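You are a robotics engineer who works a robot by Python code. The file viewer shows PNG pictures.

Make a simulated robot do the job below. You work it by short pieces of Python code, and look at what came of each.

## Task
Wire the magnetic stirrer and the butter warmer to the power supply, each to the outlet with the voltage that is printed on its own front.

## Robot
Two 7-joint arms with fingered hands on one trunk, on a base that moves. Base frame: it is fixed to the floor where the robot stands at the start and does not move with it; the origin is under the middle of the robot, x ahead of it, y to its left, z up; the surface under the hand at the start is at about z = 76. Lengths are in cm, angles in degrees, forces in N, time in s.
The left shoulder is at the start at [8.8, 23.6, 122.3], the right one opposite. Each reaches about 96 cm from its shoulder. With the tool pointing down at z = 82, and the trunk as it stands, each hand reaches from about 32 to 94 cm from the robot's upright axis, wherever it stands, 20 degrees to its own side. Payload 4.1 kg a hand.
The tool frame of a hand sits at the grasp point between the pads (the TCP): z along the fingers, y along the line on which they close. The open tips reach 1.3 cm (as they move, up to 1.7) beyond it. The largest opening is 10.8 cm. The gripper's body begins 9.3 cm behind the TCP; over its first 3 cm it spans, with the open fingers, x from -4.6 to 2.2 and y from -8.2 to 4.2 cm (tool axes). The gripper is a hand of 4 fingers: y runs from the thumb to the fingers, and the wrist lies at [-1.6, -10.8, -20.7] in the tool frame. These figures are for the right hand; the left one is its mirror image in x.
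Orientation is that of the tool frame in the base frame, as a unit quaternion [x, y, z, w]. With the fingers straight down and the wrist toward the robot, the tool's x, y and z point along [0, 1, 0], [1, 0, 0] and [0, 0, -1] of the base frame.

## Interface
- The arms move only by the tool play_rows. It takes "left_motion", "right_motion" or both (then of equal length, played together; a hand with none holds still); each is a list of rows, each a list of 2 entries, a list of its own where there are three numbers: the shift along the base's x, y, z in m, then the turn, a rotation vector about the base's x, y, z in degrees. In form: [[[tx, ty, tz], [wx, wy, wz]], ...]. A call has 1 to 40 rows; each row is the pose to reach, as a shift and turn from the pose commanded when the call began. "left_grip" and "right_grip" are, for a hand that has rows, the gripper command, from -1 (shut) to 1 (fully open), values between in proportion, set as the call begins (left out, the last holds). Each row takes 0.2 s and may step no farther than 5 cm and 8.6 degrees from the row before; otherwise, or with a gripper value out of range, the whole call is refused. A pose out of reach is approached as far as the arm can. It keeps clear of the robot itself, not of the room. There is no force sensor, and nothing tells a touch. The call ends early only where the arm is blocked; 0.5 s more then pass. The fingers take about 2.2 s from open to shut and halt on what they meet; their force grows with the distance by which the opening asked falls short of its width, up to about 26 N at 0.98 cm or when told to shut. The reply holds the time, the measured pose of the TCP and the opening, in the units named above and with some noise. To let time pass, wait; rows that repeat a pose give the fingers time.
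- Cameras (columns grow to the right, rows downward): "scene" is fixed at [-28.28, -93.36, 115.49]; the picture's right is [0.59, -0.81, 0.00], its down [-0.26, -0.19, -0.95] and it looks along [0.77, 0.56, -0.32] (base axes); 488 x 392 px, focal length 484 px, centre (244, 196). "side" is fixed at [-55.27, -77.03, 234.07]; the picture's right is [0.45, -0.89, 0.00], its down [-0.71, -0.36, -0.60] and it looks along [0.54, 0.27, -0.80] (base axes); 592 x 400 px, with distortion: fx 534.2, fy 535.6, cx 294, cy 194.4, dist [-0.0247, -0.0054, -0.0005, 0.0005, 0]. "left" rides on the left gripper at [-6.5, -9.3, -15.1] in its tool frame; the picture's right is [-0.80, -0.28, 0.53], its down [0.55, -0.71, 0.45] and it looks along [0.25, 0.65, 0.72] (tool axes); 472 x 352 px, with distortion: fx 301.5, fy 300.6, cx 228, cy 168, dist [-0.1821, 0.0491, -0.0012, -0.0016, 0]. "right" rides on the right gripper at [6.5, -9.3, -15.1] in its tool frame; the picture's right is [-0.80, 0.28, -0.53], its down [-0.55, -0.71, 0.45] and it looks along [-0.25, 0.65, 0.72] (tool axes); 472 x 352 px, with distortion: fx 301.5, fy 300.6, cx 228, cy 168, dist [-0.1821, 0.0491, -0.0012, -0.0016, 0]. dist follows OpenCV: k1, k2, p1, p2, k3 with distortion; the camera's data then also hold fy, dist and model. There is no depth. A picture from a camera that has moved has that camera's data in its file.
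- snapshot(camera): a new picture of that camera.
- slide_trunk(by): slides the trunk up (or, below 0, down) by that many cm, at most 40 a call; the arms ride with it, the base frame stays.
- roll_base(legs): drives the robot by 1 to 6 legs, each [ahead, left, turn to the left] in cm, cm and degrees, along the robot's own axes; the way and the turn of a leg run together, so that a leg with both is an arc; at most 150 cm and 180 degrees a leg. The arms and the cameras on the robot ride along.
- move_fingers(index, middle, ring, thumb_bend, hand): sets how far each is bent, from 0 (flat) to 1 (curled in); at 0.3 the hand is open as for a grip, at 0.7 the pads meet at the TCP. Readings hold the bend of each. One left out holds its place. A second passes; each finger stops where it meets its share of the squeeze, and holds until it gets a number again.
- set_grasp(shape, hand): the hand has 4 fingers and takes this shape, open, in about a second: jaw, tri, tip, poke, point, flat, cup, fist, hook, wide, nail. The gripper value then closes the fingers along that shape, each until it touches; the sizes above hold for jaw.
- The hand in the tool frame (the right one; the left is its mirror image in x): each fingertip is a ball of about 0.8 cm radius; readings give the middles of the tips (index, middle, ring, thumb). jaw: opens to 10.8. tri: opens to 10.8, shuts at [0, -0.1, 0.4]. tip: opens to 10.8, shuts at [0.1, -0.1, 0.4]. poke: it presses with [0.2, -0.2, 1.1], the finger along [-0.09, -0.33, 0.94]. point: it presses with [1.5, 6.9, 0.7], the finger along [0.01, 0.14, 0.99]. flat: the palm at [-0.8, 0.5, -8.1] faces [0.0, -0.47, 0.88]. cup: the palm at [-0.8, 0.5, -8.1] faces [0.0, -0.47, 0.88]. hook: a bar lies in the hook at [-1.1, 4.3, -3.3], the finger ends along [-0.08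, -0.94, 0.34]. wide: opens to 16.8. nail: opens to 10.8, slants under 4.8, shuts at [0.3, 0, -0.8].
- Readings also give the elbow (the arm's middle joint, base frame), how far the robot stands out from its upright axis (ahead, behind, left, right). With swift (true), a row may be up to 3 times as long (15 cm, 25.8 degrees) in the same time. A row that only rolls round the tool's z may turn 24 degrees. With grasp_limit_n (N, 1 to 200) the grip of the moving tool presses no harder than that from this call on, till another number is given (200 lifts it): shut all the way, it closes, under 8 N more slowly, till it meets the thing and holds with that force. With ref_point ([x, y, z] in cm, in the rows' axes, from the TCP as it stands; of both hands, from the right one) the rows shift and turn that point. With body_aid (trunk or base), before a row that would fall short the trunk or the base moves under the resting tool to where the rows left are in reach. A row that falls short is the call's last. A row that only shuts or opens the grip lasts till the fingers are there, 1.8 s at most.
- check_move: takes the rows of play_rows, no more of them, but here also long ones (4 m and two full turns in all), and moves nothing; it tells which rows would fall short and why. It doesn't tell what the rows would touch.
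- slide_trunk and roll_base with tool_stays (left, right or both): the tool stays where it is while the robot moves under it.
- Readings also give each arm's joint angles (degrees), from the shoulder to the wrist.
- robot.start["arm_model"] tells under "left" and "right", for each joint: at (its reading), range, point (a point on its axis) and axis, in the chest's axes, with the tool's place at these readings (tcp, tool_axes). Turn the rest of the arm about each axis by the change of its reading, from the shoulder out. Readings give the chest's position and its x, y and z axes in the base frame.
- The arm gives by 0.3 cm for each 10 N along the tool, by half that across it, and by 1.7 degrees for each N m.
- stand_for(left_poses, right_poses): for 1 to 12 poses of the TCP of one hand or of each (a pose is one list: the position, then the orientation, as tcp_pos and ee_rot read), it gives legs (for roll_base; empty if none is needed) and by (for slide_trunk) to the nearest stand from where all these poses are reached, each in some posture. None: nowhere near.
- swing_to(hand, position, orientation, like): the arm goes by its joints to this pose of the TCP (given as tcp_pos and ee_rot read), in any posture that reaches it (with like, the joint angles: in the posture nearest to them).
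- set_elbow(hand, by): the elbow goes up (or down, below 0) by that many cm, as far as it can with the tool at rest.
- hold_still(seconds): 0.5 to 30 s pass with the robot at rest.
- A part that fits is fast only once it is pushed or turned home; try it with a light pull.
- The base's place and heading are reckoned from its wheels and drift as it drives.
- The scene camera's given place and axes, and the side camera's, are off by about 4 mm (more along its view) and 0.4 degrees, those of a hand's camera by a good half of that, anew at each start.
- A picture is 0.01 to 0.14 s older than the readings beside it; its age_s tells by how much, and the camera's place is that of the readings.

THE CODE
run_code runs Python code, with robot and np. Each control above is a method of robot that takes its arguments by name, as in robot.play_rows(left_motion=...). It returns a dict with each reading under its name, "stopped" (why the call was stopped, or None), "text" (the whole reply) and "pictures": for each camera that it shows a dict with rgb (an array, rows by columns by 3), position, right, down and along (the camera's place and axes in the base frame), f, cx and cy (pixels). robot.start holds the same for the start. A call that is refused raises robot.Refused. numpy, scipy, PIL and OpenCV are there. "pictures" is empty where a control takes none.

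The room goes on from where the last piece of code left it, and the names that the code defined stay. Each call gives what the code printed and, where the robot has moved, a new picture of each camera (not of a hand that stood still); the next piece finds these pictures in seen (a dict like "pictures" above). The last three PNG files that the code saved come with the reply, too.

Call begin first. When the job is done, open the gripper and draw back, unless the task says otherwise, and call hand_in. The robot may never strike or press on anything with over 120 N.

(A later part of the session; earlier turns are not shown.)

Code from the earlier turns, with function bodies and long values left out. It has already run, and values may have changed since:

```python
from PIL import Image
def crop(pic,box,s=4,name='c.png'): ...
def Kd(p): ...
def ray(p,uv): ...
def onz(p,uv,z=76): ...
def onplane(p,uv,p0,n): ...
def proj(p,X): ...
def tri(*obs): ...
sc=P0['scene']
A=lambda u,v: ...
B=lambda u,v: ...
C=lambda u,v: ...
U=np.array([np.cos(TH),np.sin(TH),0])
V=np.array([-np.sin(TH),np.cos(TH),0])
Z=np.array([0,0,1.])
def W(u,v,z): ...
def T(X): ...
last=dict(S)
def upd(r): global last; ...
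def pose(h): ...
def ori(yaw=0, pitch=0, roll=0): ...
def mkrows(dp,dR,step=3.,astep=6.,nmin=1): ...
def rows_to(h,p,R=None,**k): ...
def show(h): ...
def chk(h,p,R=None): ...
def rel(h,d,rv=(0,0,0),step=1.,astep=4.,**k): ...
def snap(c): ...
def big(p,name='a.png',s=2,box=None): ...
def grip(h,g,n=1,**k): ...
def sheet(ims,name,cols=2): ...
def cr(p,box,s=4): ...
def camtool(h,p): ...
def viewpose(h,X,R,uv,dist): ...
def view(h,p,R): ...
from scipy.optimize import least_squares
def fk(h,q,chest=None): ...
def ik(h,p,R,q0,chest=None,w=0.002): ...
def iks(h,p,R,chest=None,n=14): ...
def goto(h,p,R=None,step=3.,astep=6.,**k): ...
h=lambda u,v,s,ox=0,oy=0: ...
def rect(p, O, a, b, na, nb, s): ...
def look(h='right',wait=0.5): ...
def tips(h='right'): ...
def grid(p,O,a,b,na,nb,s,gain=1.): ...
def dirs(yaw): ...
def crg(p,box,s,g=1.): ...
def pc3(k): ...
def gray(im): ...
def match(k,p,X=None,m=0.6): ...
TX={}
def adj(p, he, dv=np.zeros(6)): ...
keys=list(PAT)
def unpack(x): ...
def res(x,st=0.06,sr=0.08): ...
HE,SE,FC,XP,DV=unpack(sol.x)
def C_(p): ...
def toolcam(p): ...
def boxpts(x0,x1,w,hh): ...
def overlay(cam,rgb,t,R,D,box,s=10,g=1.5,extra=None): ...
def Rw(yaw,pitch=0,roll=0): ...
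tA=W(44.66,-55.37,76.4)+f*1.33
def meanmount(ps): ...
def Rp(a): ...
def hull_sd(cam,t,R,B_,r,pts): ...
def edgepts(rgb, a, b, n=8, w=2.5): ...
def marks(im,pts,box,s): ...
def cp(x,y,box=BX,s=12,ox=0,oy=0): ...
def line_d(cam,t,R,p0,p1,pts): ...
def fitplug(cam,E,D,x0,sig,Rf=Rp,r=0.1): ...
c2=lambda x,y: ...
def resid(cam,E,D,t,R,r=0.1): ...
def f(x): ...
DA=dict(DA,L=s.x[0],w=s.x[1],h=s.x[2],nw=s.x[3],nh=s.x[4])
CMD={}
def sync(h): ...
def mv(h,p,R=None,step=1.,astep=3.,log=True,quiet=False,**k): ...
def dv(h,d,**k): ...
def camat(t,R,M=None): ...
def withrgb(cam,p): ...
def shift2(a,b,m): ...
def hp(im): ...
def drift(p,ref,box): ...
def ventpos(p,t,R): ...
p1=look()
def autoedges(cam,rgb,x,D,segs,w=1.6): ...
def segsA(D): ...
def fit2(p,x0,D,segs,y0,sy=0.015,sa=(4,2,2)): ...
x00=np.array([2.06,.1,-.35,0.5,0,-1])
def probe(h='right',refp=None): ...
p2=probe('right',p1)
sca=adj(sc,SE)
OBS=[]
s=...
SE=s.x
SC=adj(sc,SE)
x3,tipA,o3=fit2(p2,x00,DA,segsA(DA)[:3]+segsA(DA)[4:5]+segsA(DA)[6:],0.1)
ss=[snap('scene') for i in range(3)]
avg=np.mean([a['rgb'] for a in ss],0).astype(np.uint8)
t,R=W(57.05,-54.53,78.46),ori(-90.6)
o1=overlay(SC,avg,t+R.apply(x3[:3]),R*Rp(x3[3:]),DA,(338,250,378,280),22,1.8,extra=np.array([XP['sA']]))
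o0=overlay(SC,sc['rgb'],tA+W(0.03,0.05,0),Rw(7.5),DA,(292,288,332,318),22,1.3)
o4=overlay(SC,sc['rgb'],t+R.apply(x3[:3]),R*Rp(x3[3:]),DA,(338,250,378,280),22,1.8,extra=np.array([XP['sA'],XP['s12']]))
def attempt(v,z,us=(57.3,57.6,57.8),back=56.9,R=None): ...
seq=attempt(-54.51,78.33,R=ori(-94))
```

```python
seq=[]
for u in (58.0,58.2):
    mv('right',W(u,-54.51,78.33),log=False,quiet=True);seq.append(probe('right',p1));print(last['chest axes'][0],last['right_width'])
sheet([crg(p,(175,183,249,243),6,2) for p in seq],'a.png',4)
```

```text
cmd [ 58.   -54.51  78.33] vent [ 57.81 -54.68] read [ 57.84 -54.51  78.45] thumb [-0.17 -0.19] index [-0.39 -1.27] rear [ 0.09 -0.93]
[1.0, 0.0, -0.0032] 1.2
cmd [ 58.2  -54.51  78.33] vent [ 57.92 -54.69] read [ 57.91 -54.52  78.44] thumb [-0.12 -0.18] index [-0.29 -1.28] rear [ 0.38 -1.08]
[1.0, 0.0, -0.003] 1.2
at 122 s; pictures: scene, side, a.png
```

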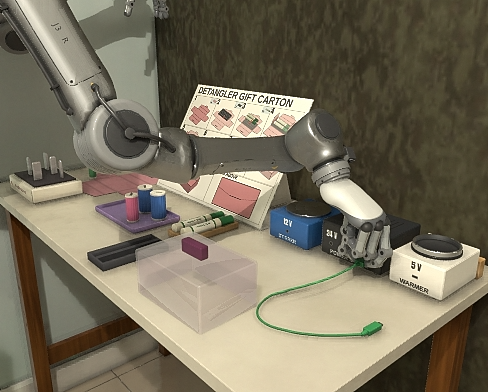

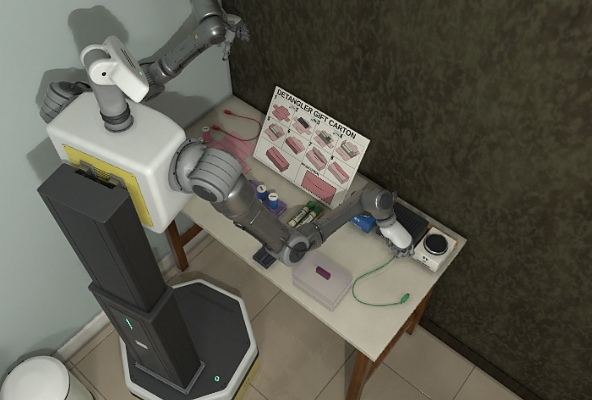

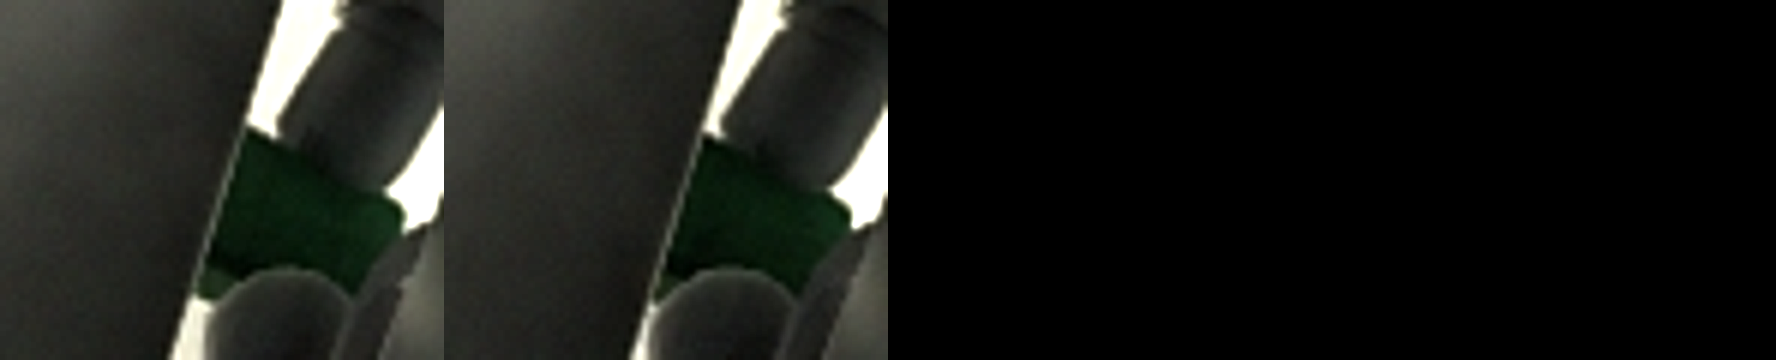

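```python
seq=[]
for u in (58.4,58.6,58.8):
    mv('right',W(u,-54.51,78.33),log=False,quiet=True,grasp_limit_n=20,right_grip=-1);seq.append(probe('right',p1));print(last['chest axes'][0],last['right_width'])
sheet([crg(p,(175,183,249,243),6,2) for p in seq],'a.png',4)
```

```text
cmd [ 58.4  -54.51  78.33] vent [ 57.98 -54.88] read [ 57.99 -54.76  78.35] thumb [ 0.33 -2.29] index [-8.69 -8.94] rear [-7.72 -9.93]
[1.0, -0.0001, -0.0026] 1.1
cmd [ 58.6  -54.51  78.33] vent [ 58.28 -54.68] read [ 58.31 -54.61  78.48] thumb [ 2.03 -2.14] index [-4.21 -5.28] rear [-2.79 -6.62]
[1.0, -0.0001, -0.0028] 1.12
cmd [ 58.8  -54.51  78.33] vent [ 58.41 -54.58] read [ 58.55 -54.5   78.36] thumb [-0.53 -0.3 ] index [ 0.8  -0.65] rear [ 0.83 -1.13]
[1.0, 0.0, -0.0032] 1.15
at 126 s; pictures: scene, right, side, a.png
```

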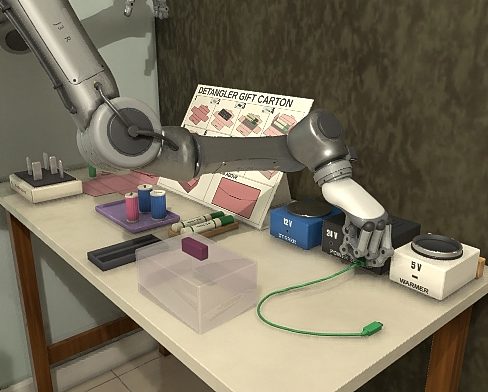

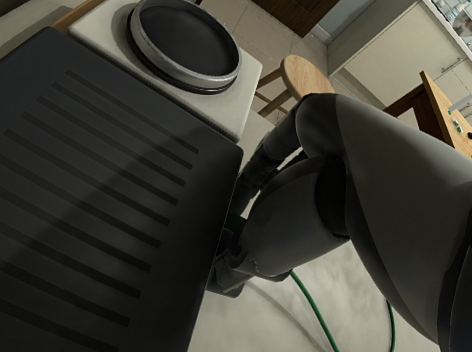

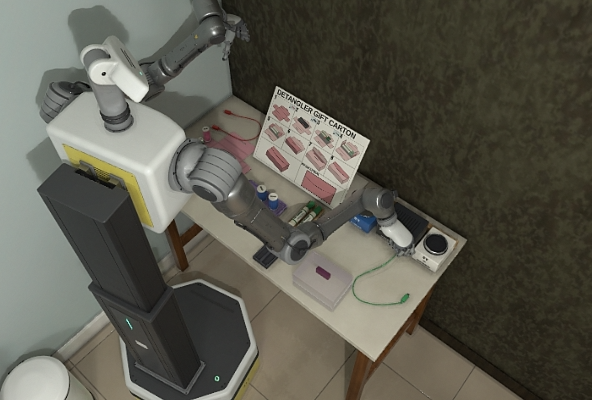

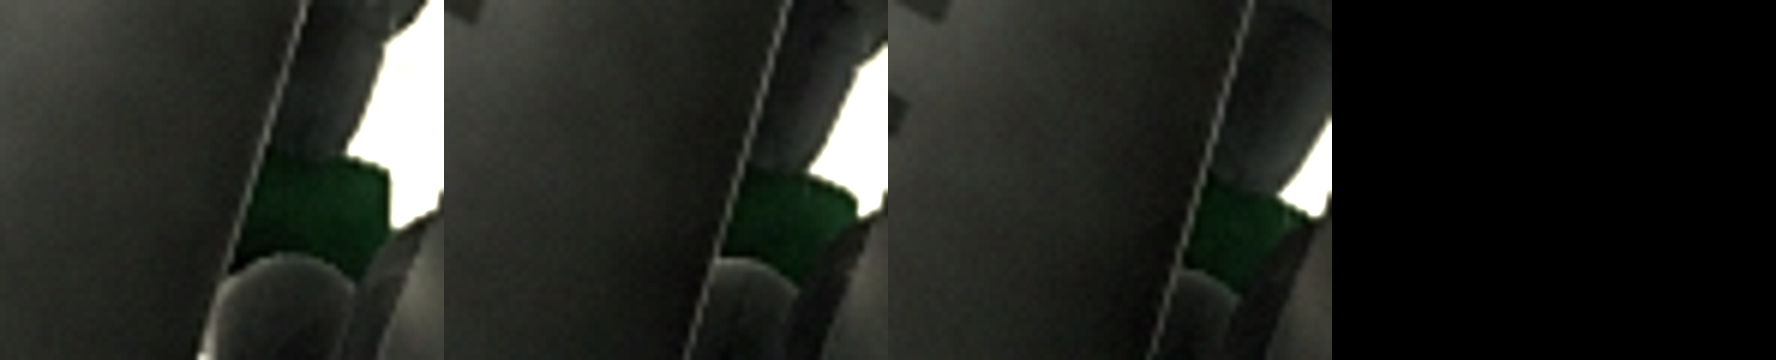

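```python
mv('right',W(58.8,-54.51,78.33),log=False,quiet=True,grasp_limit_n=14,right_grip=-1);seq=[probe('right',p1)]
mv('right',W(59.0,-54.51,78.33),log=False,quiet=True);seq.append(probe('right',p1));print(last['chest axes'][0],last['right_width'],last['right_fingertips'])
sheet([crg(p,(190,180,270,260),8,3) for p in seq]+[cr(snap('scene'),(330,225,400,295),9)],'a.png',3)
```

```text
cmd [ 58.8  -54.51  78.33] vent [ 58.43 -54.63] read [ 58.56 -54.51  78.49] thumb [-5.91 -0.11] index [ 0.22 -0.12] rear [ 0.64 -1.01]
cmd [ 59.   -54.51  78.33] vent [ 58.56 -54.6 ] read [ 58.68 -54.53  78.44] thumb [1.1  0.73] index [ 0.27 -0.46] rear [ 0.94 -1.27]
[1.0, -0.0001, -0.0028] 1.13 [[0.26, 1.41, -0.73], [-0.91, -0.29, -6.29], [-2.71, -0.4, -7.13], [0.11, -1.31, -0.91]]
at 128 s; pictures: scene, side, a.png
```

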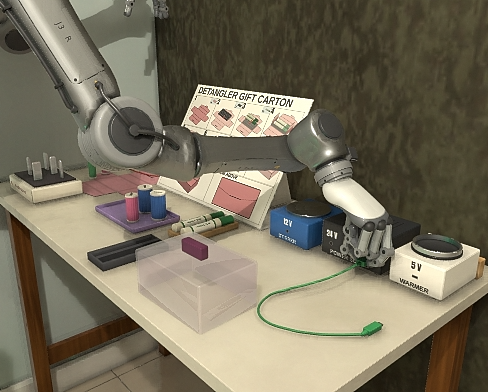

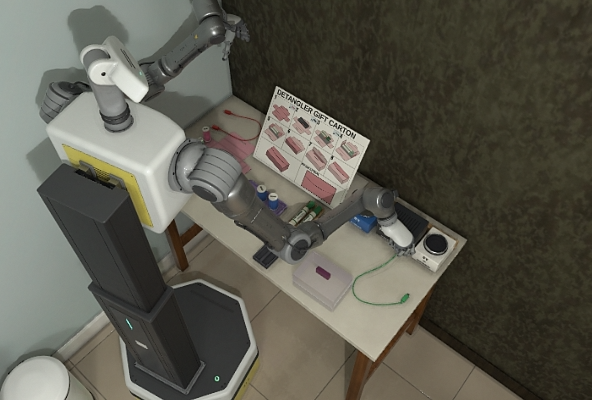

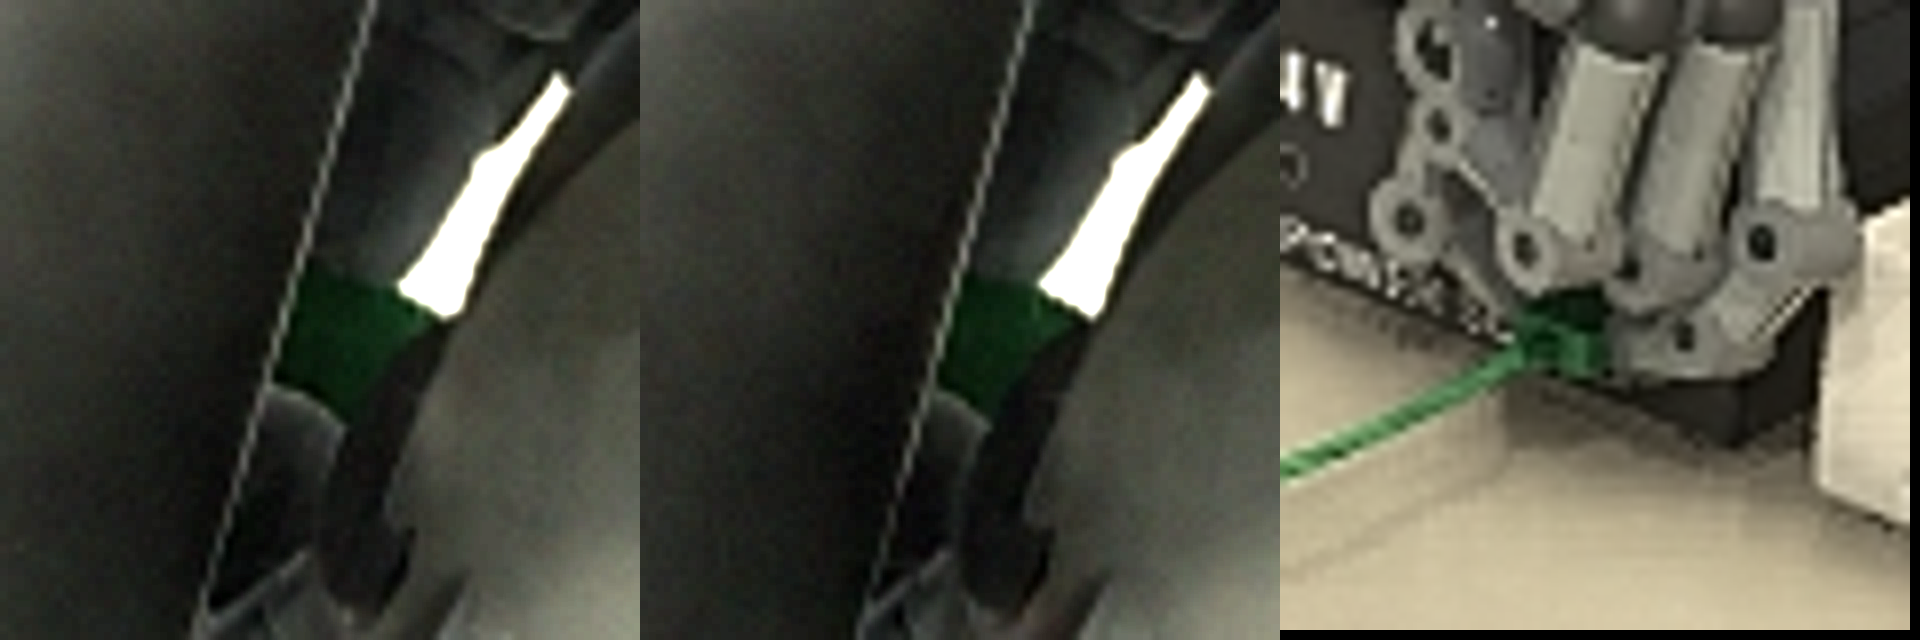

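```python
mv('right',W(58.55,-54.51,78.33),log=False,quiet=True);p3=probe('right',p1)
def sceneavg(n=3): return np.mean([snap('scene')['rgb'] for i in range(n)],0).astype(np.uint8)
avg=sceneavg()
sheet([overlay(SC,avg,XP['sA']-U*d,Rw(-.3),DA,(342,246,382,276),22,1.8) for d in (0,0.5)],'a.png')
```

```text
cmd [ 58.55 -54.51  78.33] vent [ 58.46 -54.6 ] read [ 58.7  -54.51  78.38] thumb [-3.92  0.68] index [ 0.32 -0.45] rear [ 0.95 -1.21]
at 129 s; pictures: scene, side, a.png
```

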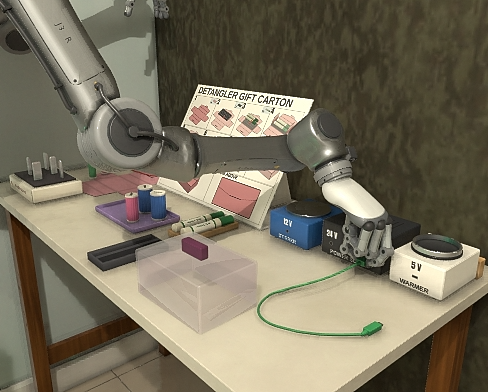

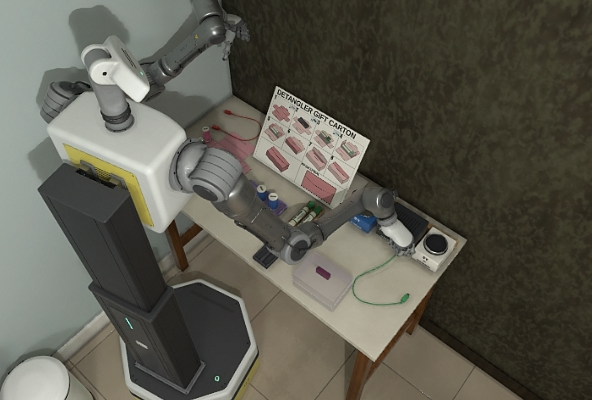

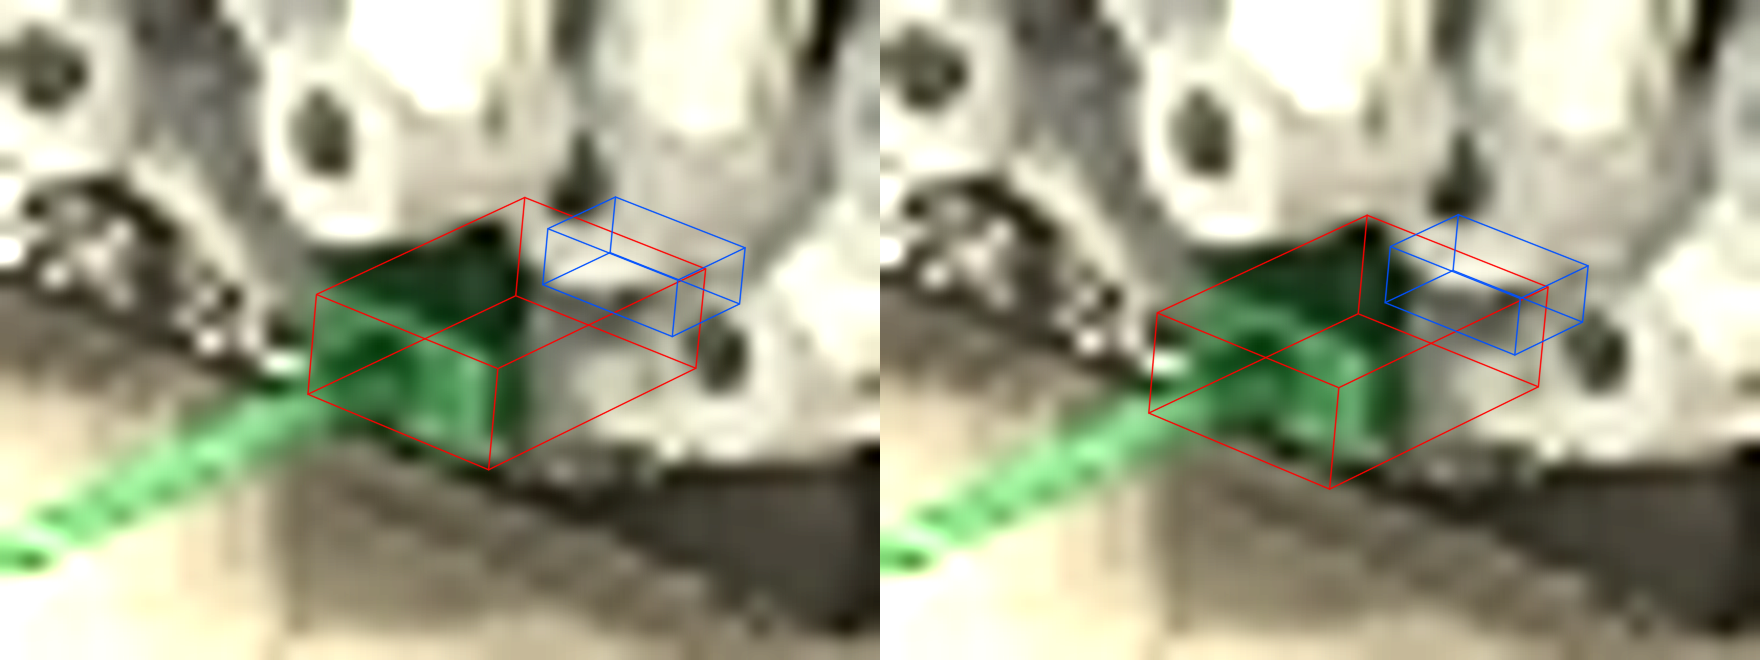

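```python
grip('right',-0.35,n=4)
dv('right',(-1,0,0.3),step=.5);dv('right',(-1.5,0,5),step=1)
mv('right',W(55,-55.5,83.5),ori(-90,35),step=1.5,astep=5)
pv=look();avg=sceneavg()
cam=withrgb(camat(*pv['tcp']),pv)
c=proj(cam,XP['sA']-U)[0].round().astype(int);bx=(c[0]-40,c[1]-30,c[0]+40,c[1]+30)
sheet([crg(pv,bx,11,2),overlay(cam,pv['rgb'],XP['sA'],Rw(-.3),DA,bx,11,2),Image.fromarray(avg).crop((342,246,382,276)).resize((880,660),Image.BICUBIC),overlay(SC,avg,XP['sA'],Rw(-.3),DA,(342,246,382,276),22,1.8)],'a.png')
```

```text
right w 3.55 [[0.13, 2.65, -0.77], [-0.93, -0.43, -5.08], [-2.66, -0.64, -6.04], [-0.17, -2.66, -0.87]] [0.64, 0.93, 0.95, 0.28]
right cmd [ 57.55 -54.51  78.63] err [ 0.07  0.03  0.07 -0.12  0.11  0.09] w 3.55 [ 0.13  2.65 -0.77 -0.17 -2.66 -0.87]
right cmd [ 56.05 -54.51  83.63] err [-0.04 -0.06  0.12 -0.01  0.11  0.09] w 3.55 [ 0.13  2.65 -0.77 -0.17 -2.66 -0.87]
right cmd [ 55.  -55.5  83.5] err [ 0.01  0.1  -0.02  0.03  0.43 -0.23] w 3.55 [ 0.13  2.65 -0.77 -0.17 -2.66 -0.87]
at 137 s; pictures: scene, right, side, a.png
```

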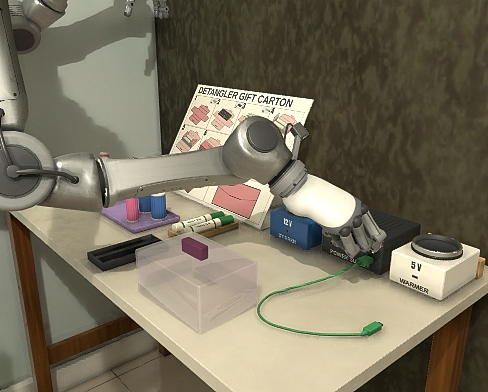

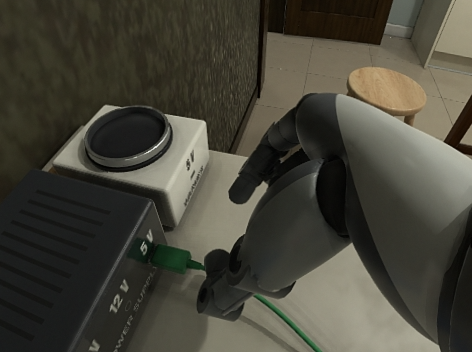

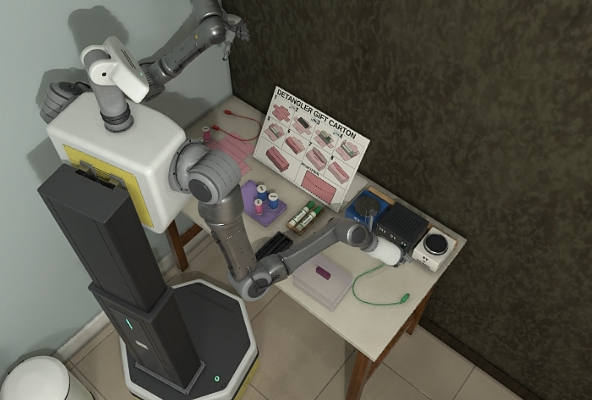

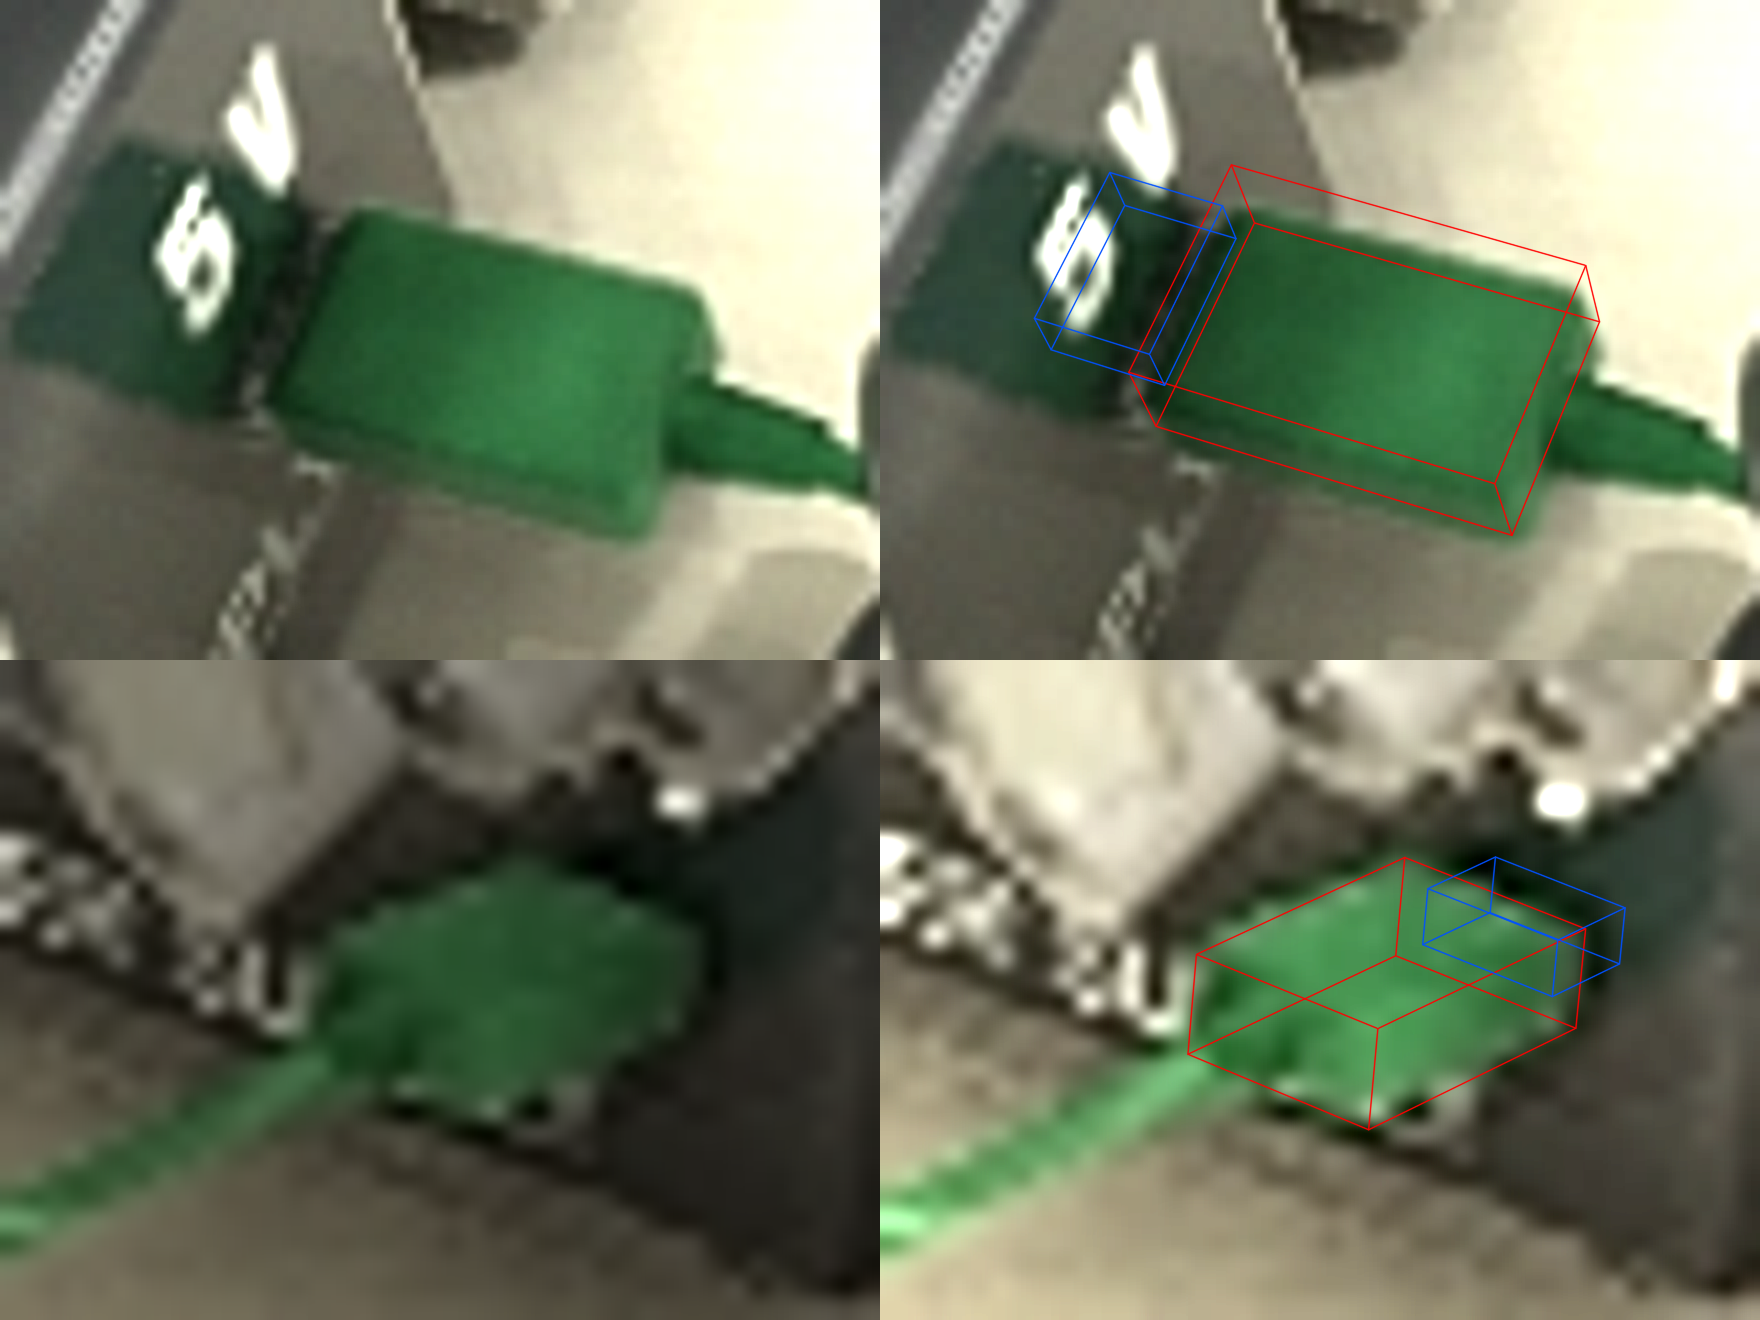

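```python
mv('right',W(53.4,-55,81.5),ori(-90,0),step=1.5,astep=5)
pg=look();cam=withrgb(camat(*pg['tcp']),pg)
print(ventpos(pg,*pg['tcp']),T(pg['tcp'][0]))
def avgpic(p,n=3):
    q=dict(p);q['rgb']=np.mean([snap(p['h'])['rgb'] for i in range(n)],0).astype(np.uint8);return q
pg=avgpic(pg);cam=withrgb(camat(*pg['tcp']),pg)
c=proj(cam,XP['sA']-U)[0].round().astype(int);bx=(c[0]-40,c[1]-35,c[0]+40,c[1]+35)
sheet([crg(pg,bx,11,2.5),grid(cam,XP['sA']+Z*.43,-V,-U,2,3.5,110,2.5)],'a.png')
```

```text
right cmd [ 53.4 -55.   81.5] err [ 0.05 -0.07 -0.14 -0.38  0.3  -0.33] w 3.55 [ 0.13  2.65 -0.77 -0.17 -2.66 -0.87]
(array([ 53.29, -55.13]), 0.8017070889472961) [ 53.45 -55.06  81.37]
at 139 s; pictures: scene, right, side, a.png
```

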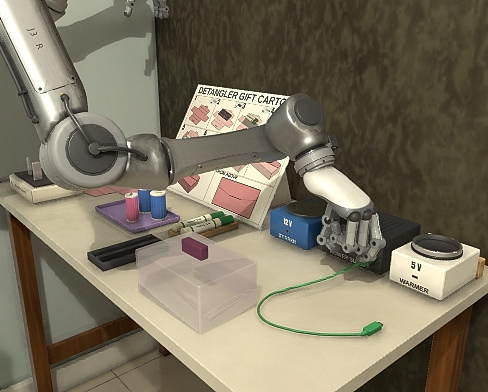

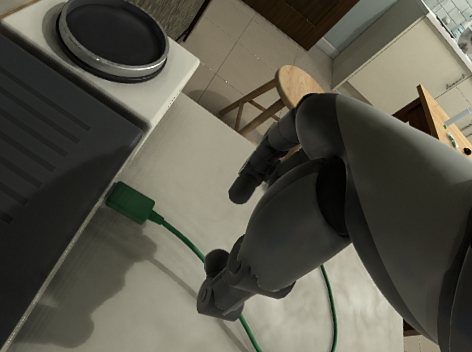

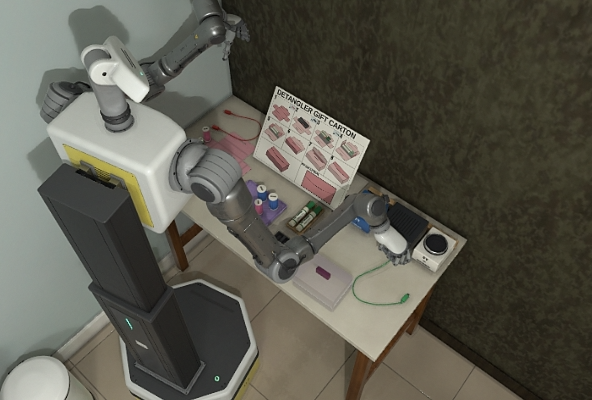

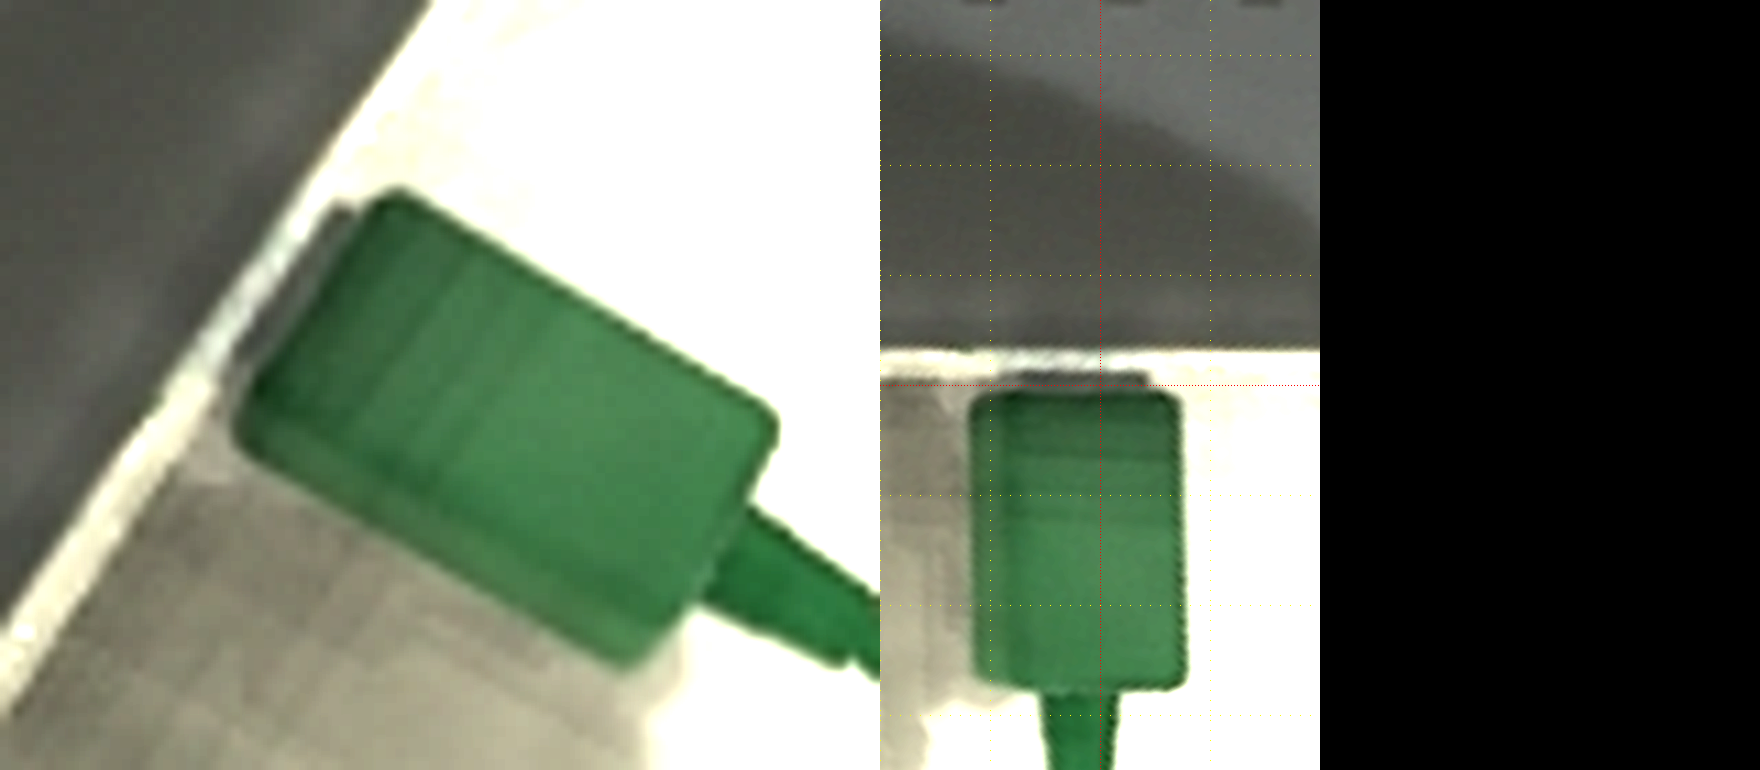

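```python
mv('right',W(56.1,-54.53,81.5),ori(-90));mv('right',W(56.1,-54.53,78.05))
grip('right',-0.85,n=4,grasp_limit_n=5)
seq=[]
for u in (56.1,56.5,56.8,57.0,57.2):
    mv('right',W(u,-54.53,78.05),step=.2,log=False,quiet=True);p=look();v,mx=ventpos(p,*CMD['right']);print(u,v,T(p['tcp'][0]),p['tips'][[0,3]].ravel(),last['chest axes'][0])
    p['cam']=withrgb(camat(W(v[0],v[1],78.05),CMD['right'][1]),p);seq.append(p)
sheet([grid(p['cam'],XP['sA']+Z*.43-U*2.7,-V,-U,1.8,2,100,2.5) for p in seq],'a.png',5)
```

```text
right cmd [ 56.1  -54.53  81.5 ] err [ 0.11 -0.04 -0.13 -0.37  0.19 -0.44] w 3.55 [ 0.13  2.65 -0.77 -0.17 -2.66 -0.87]
right cmd [ 56.1  -54.53  78.05] err [ 0.17  0.1  -0.01 -0.37  0.19 -0.33] w 3.55 [ 0.13  2.65 -0.77 -0.17 -2.66 -0.87]
right w 0.79 [[0.36, 1.34, -0.69], [-0.93, -0.43, -5.08], [-2.71, -0.79, -5.97], [0.11, -1.29, -0.91]] [0.72, 0.93, 0.95, 0.3]
56.1 [ 55.98 -54.59] [ 56.14 -54.57  78.06] [ 0.36  1.34 -0.69  0.11 -1.29 -0.91] [1.0, 0.0, -0.0036]
56.5 [ 56.44 -54.63] [ 56.52 -54.55  78.03] [ 0.36  1.34 -0.69  0.11 -1.29 -0.91] [1.0, 0.0, -0.0037]
56.8 [ 56.68 -54.65] [ 56.85 -54.57  78.07] [ 0.31  1.19 -0.69  0.11 -1.29 -0.91] [1.0, 0.0, -0.0036]
57.0 [ 56.84 -54.7 ] [ 56.86 -54.53  78.07] [ 0.14  1.24 -0.63  0.14 -1.34 -0.77] [1.0, -0.0001, -0.0032]
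57.2 [ 56.94 -54.76] [ 57.14 -54.78  78.25] [ 0.23  1.17 -0.67  0.12 -1.26 -0.9 ] [1.0, -0.0001, -0.0029]
at 149 s; pictures: scene, right, side, a.png
```

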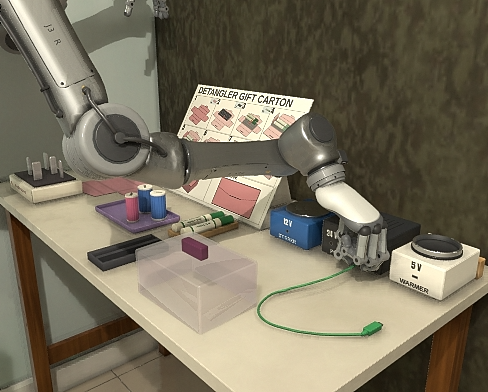

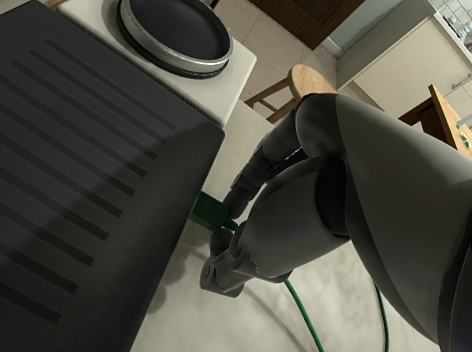

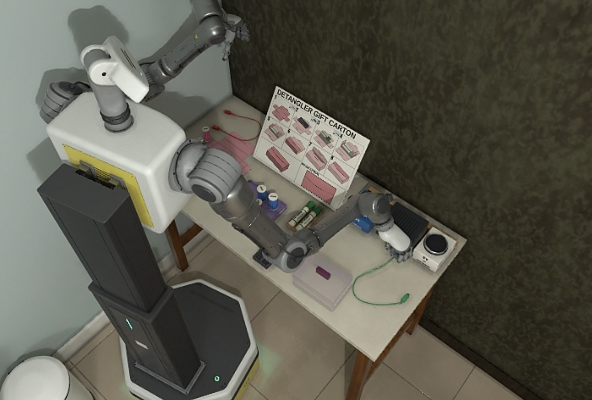

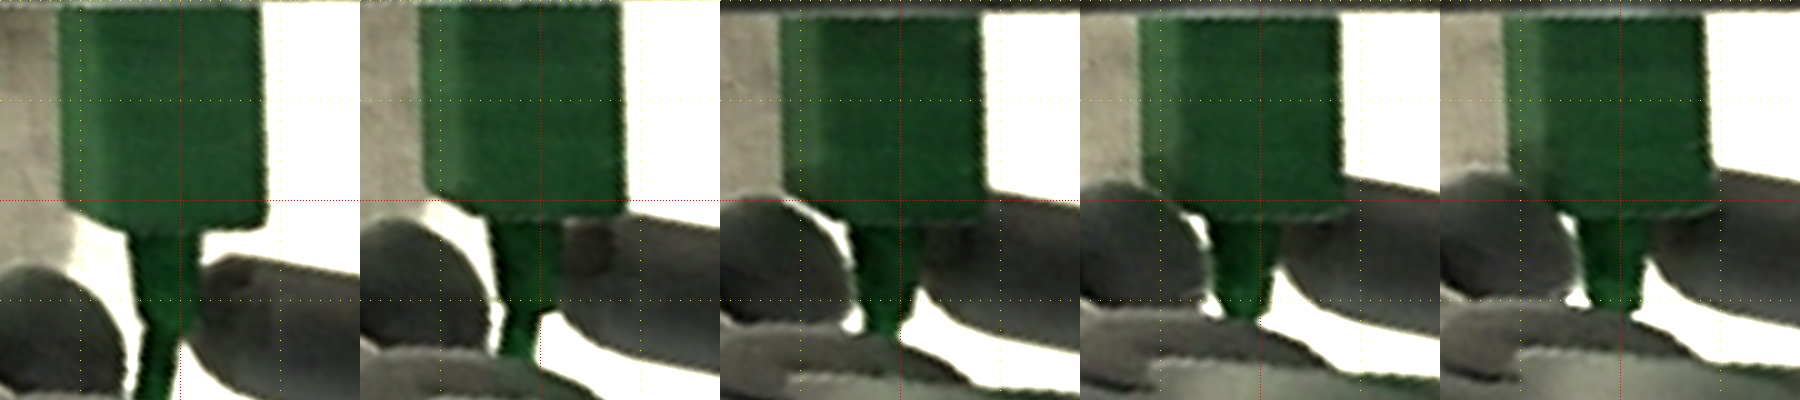

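```python
for u in (57.4,57.6):
    mv('right',W(u,-54.5,78.05),step=.2,log=False,quiet=True);p=look();v,mx=ventpos(p,*CMD['right']);print(u,v,T(p['tcp'][0]),p['tips'][[0,3]].ravel(),last['chest axes'][0])
    p['cam']=withrgb(camat(W(v[0],v[1],78.05),CMD['right'][1]),p);seq.append(p)
mv('right',W(56.1,-54.53,78.05),step=.4,log=False);grip('right',-0.35,n=3)
mv('right',W(56.1,-54.53,81.5));mv('right',W(53.4,-55,81.5),ori(-90,0))
pg2=avgpic(look());cam2=withrgb(camat(*pg2['tcp']),pg2)
sheet([grid(p['cam'],XP['sA']+Z*.43-U*2.7,-V,-U,1.8,2,100,2.5) for p in seq[-3:]]+[grid(c,XP['sA']+Z*.43-U*1,-V,-U,1.8,2,100,2.5) for c in (cam,cam2)],'a.png',5)
```

```text
57.4 [ 57.08 -54.55] [ 57.08 -54.57  78.1 ] [ 0.16  1.26 -0.64  0.12 -1.26 -0.9 ] [1.0, 0.0, -0.0027]
57.6 [ 57.18 -54.56] [ 57.29 -54.51  77.93] [ 0.28  1.11 -0.72  0.12 -1.26 -0.9 ] [1.0, -0.0002, -0.0024]
right cmd [ 56.1  -54.53  78.05] err [-0.03  0.07 -0.01 -0.37  0.19 -0.21] w 0.65 [ 0.23  0.96 -0.82  0.18 -0.93 -0.99]
right w 3.5 [[0.1, 2.54, -0.73], [-0.93, -0.43, -5.08], [-2.71, -0.79, -5.97], [-0.08, -2.64, -0.95]] [0.64, 0.93, 0.95, 0.28]
right cmd [ 56.1  -54.53  81.5 ] err [-0.05  0.05 -0.07 -0.37  0.19 -0.21] w 3.5 [ 0.1   2.54 -0.73 -0.08 -2.64 -0.95]
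right cmd [ 53.4 -55.   81.5] err [-0.01 -0.12 -0.1  -0.35  0.07 -0.21] w 3.5 [ 0.1   2.54 -0.73 -0.08 -2.64 -0.95]
at 157 s; pictures: scene, right, side, a.png
```

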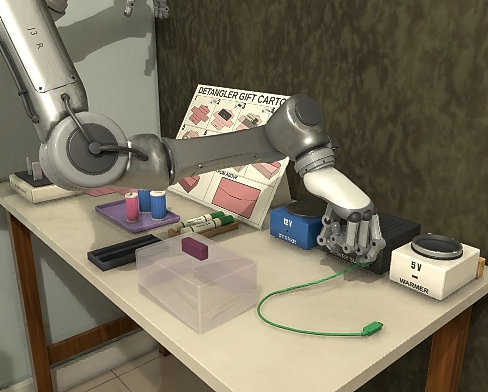

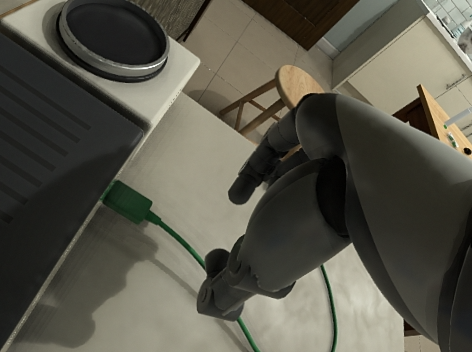

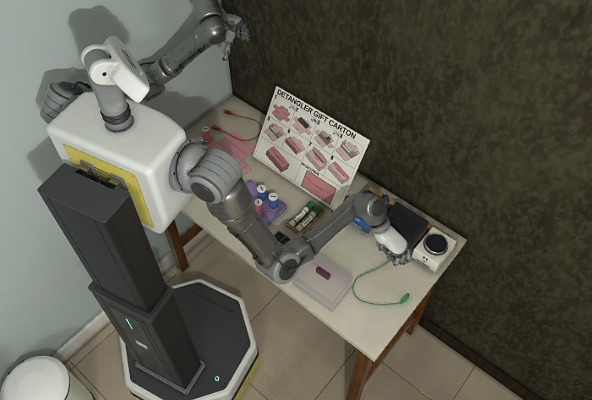

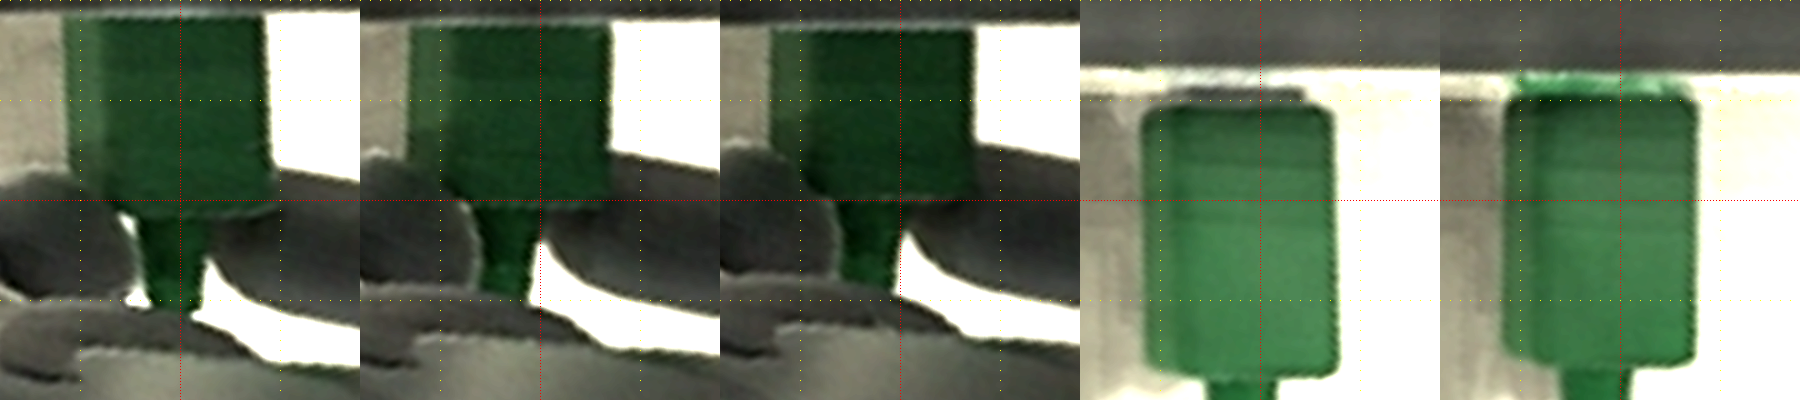

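```python
c=proj(cam2,XP['sA']-U)[0].round().astype(int);bx=(c[0]-35,c[1]-30,c[0]+35,c[1]+30)
o1=crg(pg2,bx,11,2.2)
mv('right',W(53,-55,84),step=2);mv('right',W(50,-63,84),step=2);pc1=look()
def triscene(p,uv1,uv2): return tri((withrgb(camat(*p['tcp']),p),uv1),(SC,uv2))
print(T(onz(SC,(372,328),76.5)))
sheet([o1,grid(withrgb(camat(*pc1['tcp']),pc1),W(45.5,-65.5,76.85),-V,-U,5,5,70,1.2)],'a.png')
```

```text
right cmd [ 53. -55.  84.] err [-0.01 -0.14 -0.06 -0.37  0.19 -0.21] w 3.5 [ 0.1   2.54 -0.73 -0.08 -2.64 -0.95]
right cmd [ 50. -63.  84.] err [-0.06  0.06 -0.03 -0.37  0.19 -0.21] w 3.5 [ 0.1   2.54 -0.73 -0.08 -2.64 -0.95]
[ 46.08 -65.4   76.5 ]
at 160 s; pictures: scene, right, side, a.png
```

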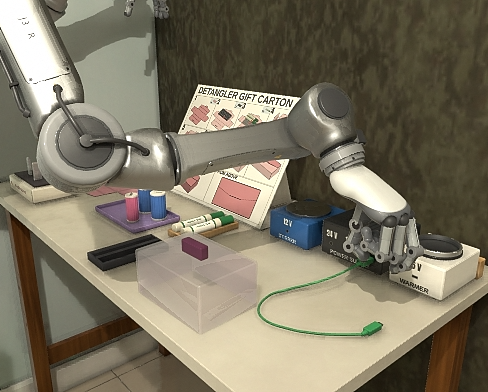

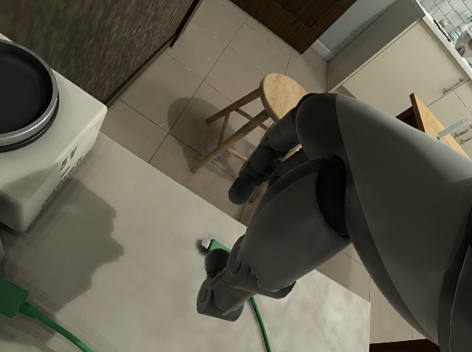

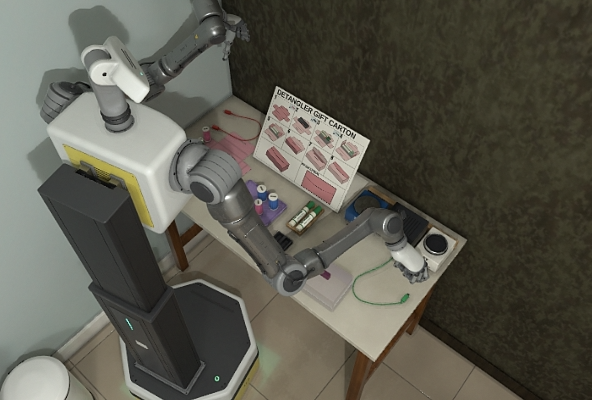

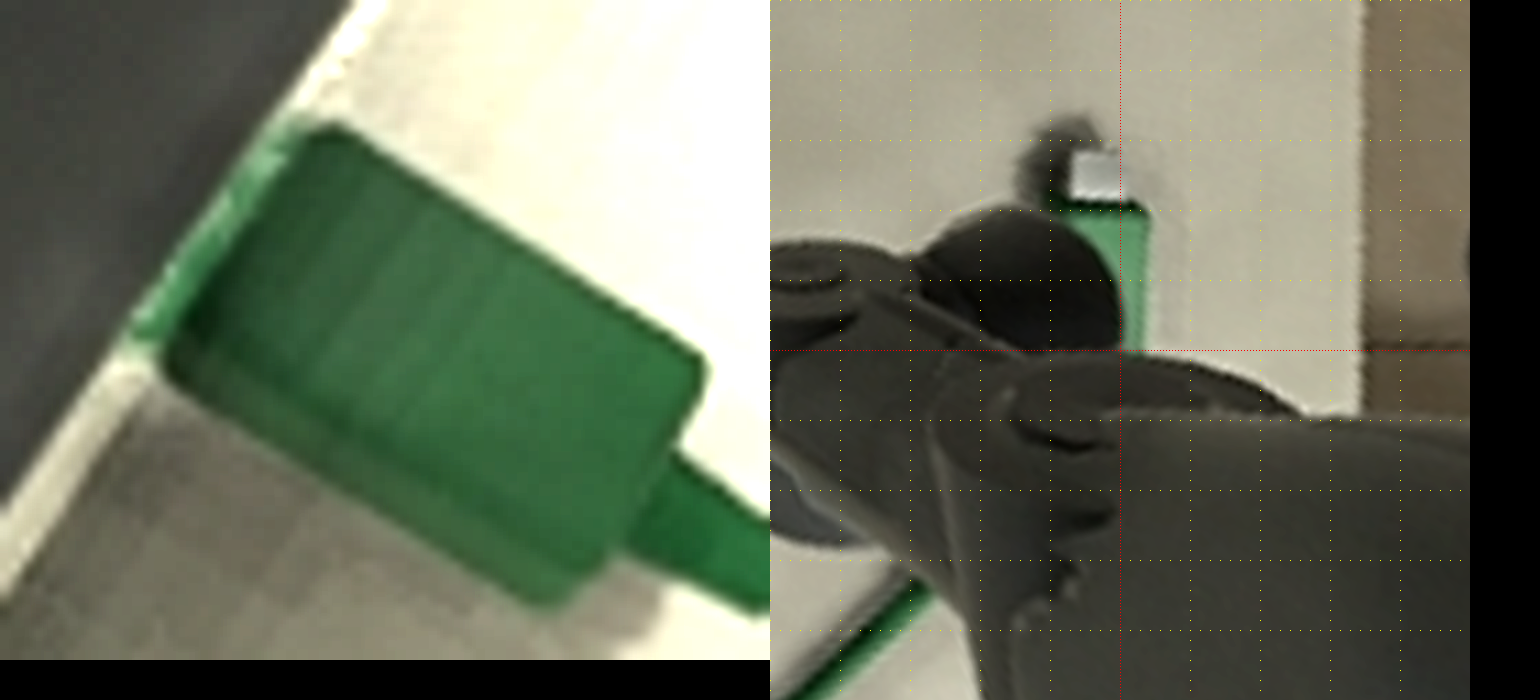

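```python
grip('right',-0.5,n=2)
mv('right',W(45.6,-65.3,83),step=2);pc1=look()
mv('right',W(45.6,-65.3,79),step=1.5);pc2=look()
def pcam(p): 
    a=camat(*p['tcp']);b=C_(p);q=dict(a);q['rgb']=p['rgb']
    for k in('position','right','down','along'): q[k]=(a[k]+b[k])/2
    return q
sheet([grid(pcam(p),W(46.2,-65.3,76.85),-V,-U,3,3.5,100,1.4) for p in (pc1,pc2)],'a.png')
```

```text
right w 2.82 [[0.21, 2.16, -0.73], [-0.93, -0.43, -5.08], [-2.74, -0.82, -5.87], [-0.01, -2.23, -0.93]] [0.68, 0.93, 0.95, 0.3]
right cmd [ 45.6 -65.3  83. ] err [-0.1  -0.02 -0.17 -0.37  0.19 -0.21] w 2.77 [ 0.22  2.02 -0.82 -0.01 -2.23 -0.93]
right cmd [ 45.6 -65.3  79. ] err [ 0.02 -0.04 -0.03 -0.37  0.19 -0.21] w 2.77 [ 0.22  2.02 -0.82 -0.01 -2.23 -0.93]
at 164 s; pictures: scene, right, side, a.png
```

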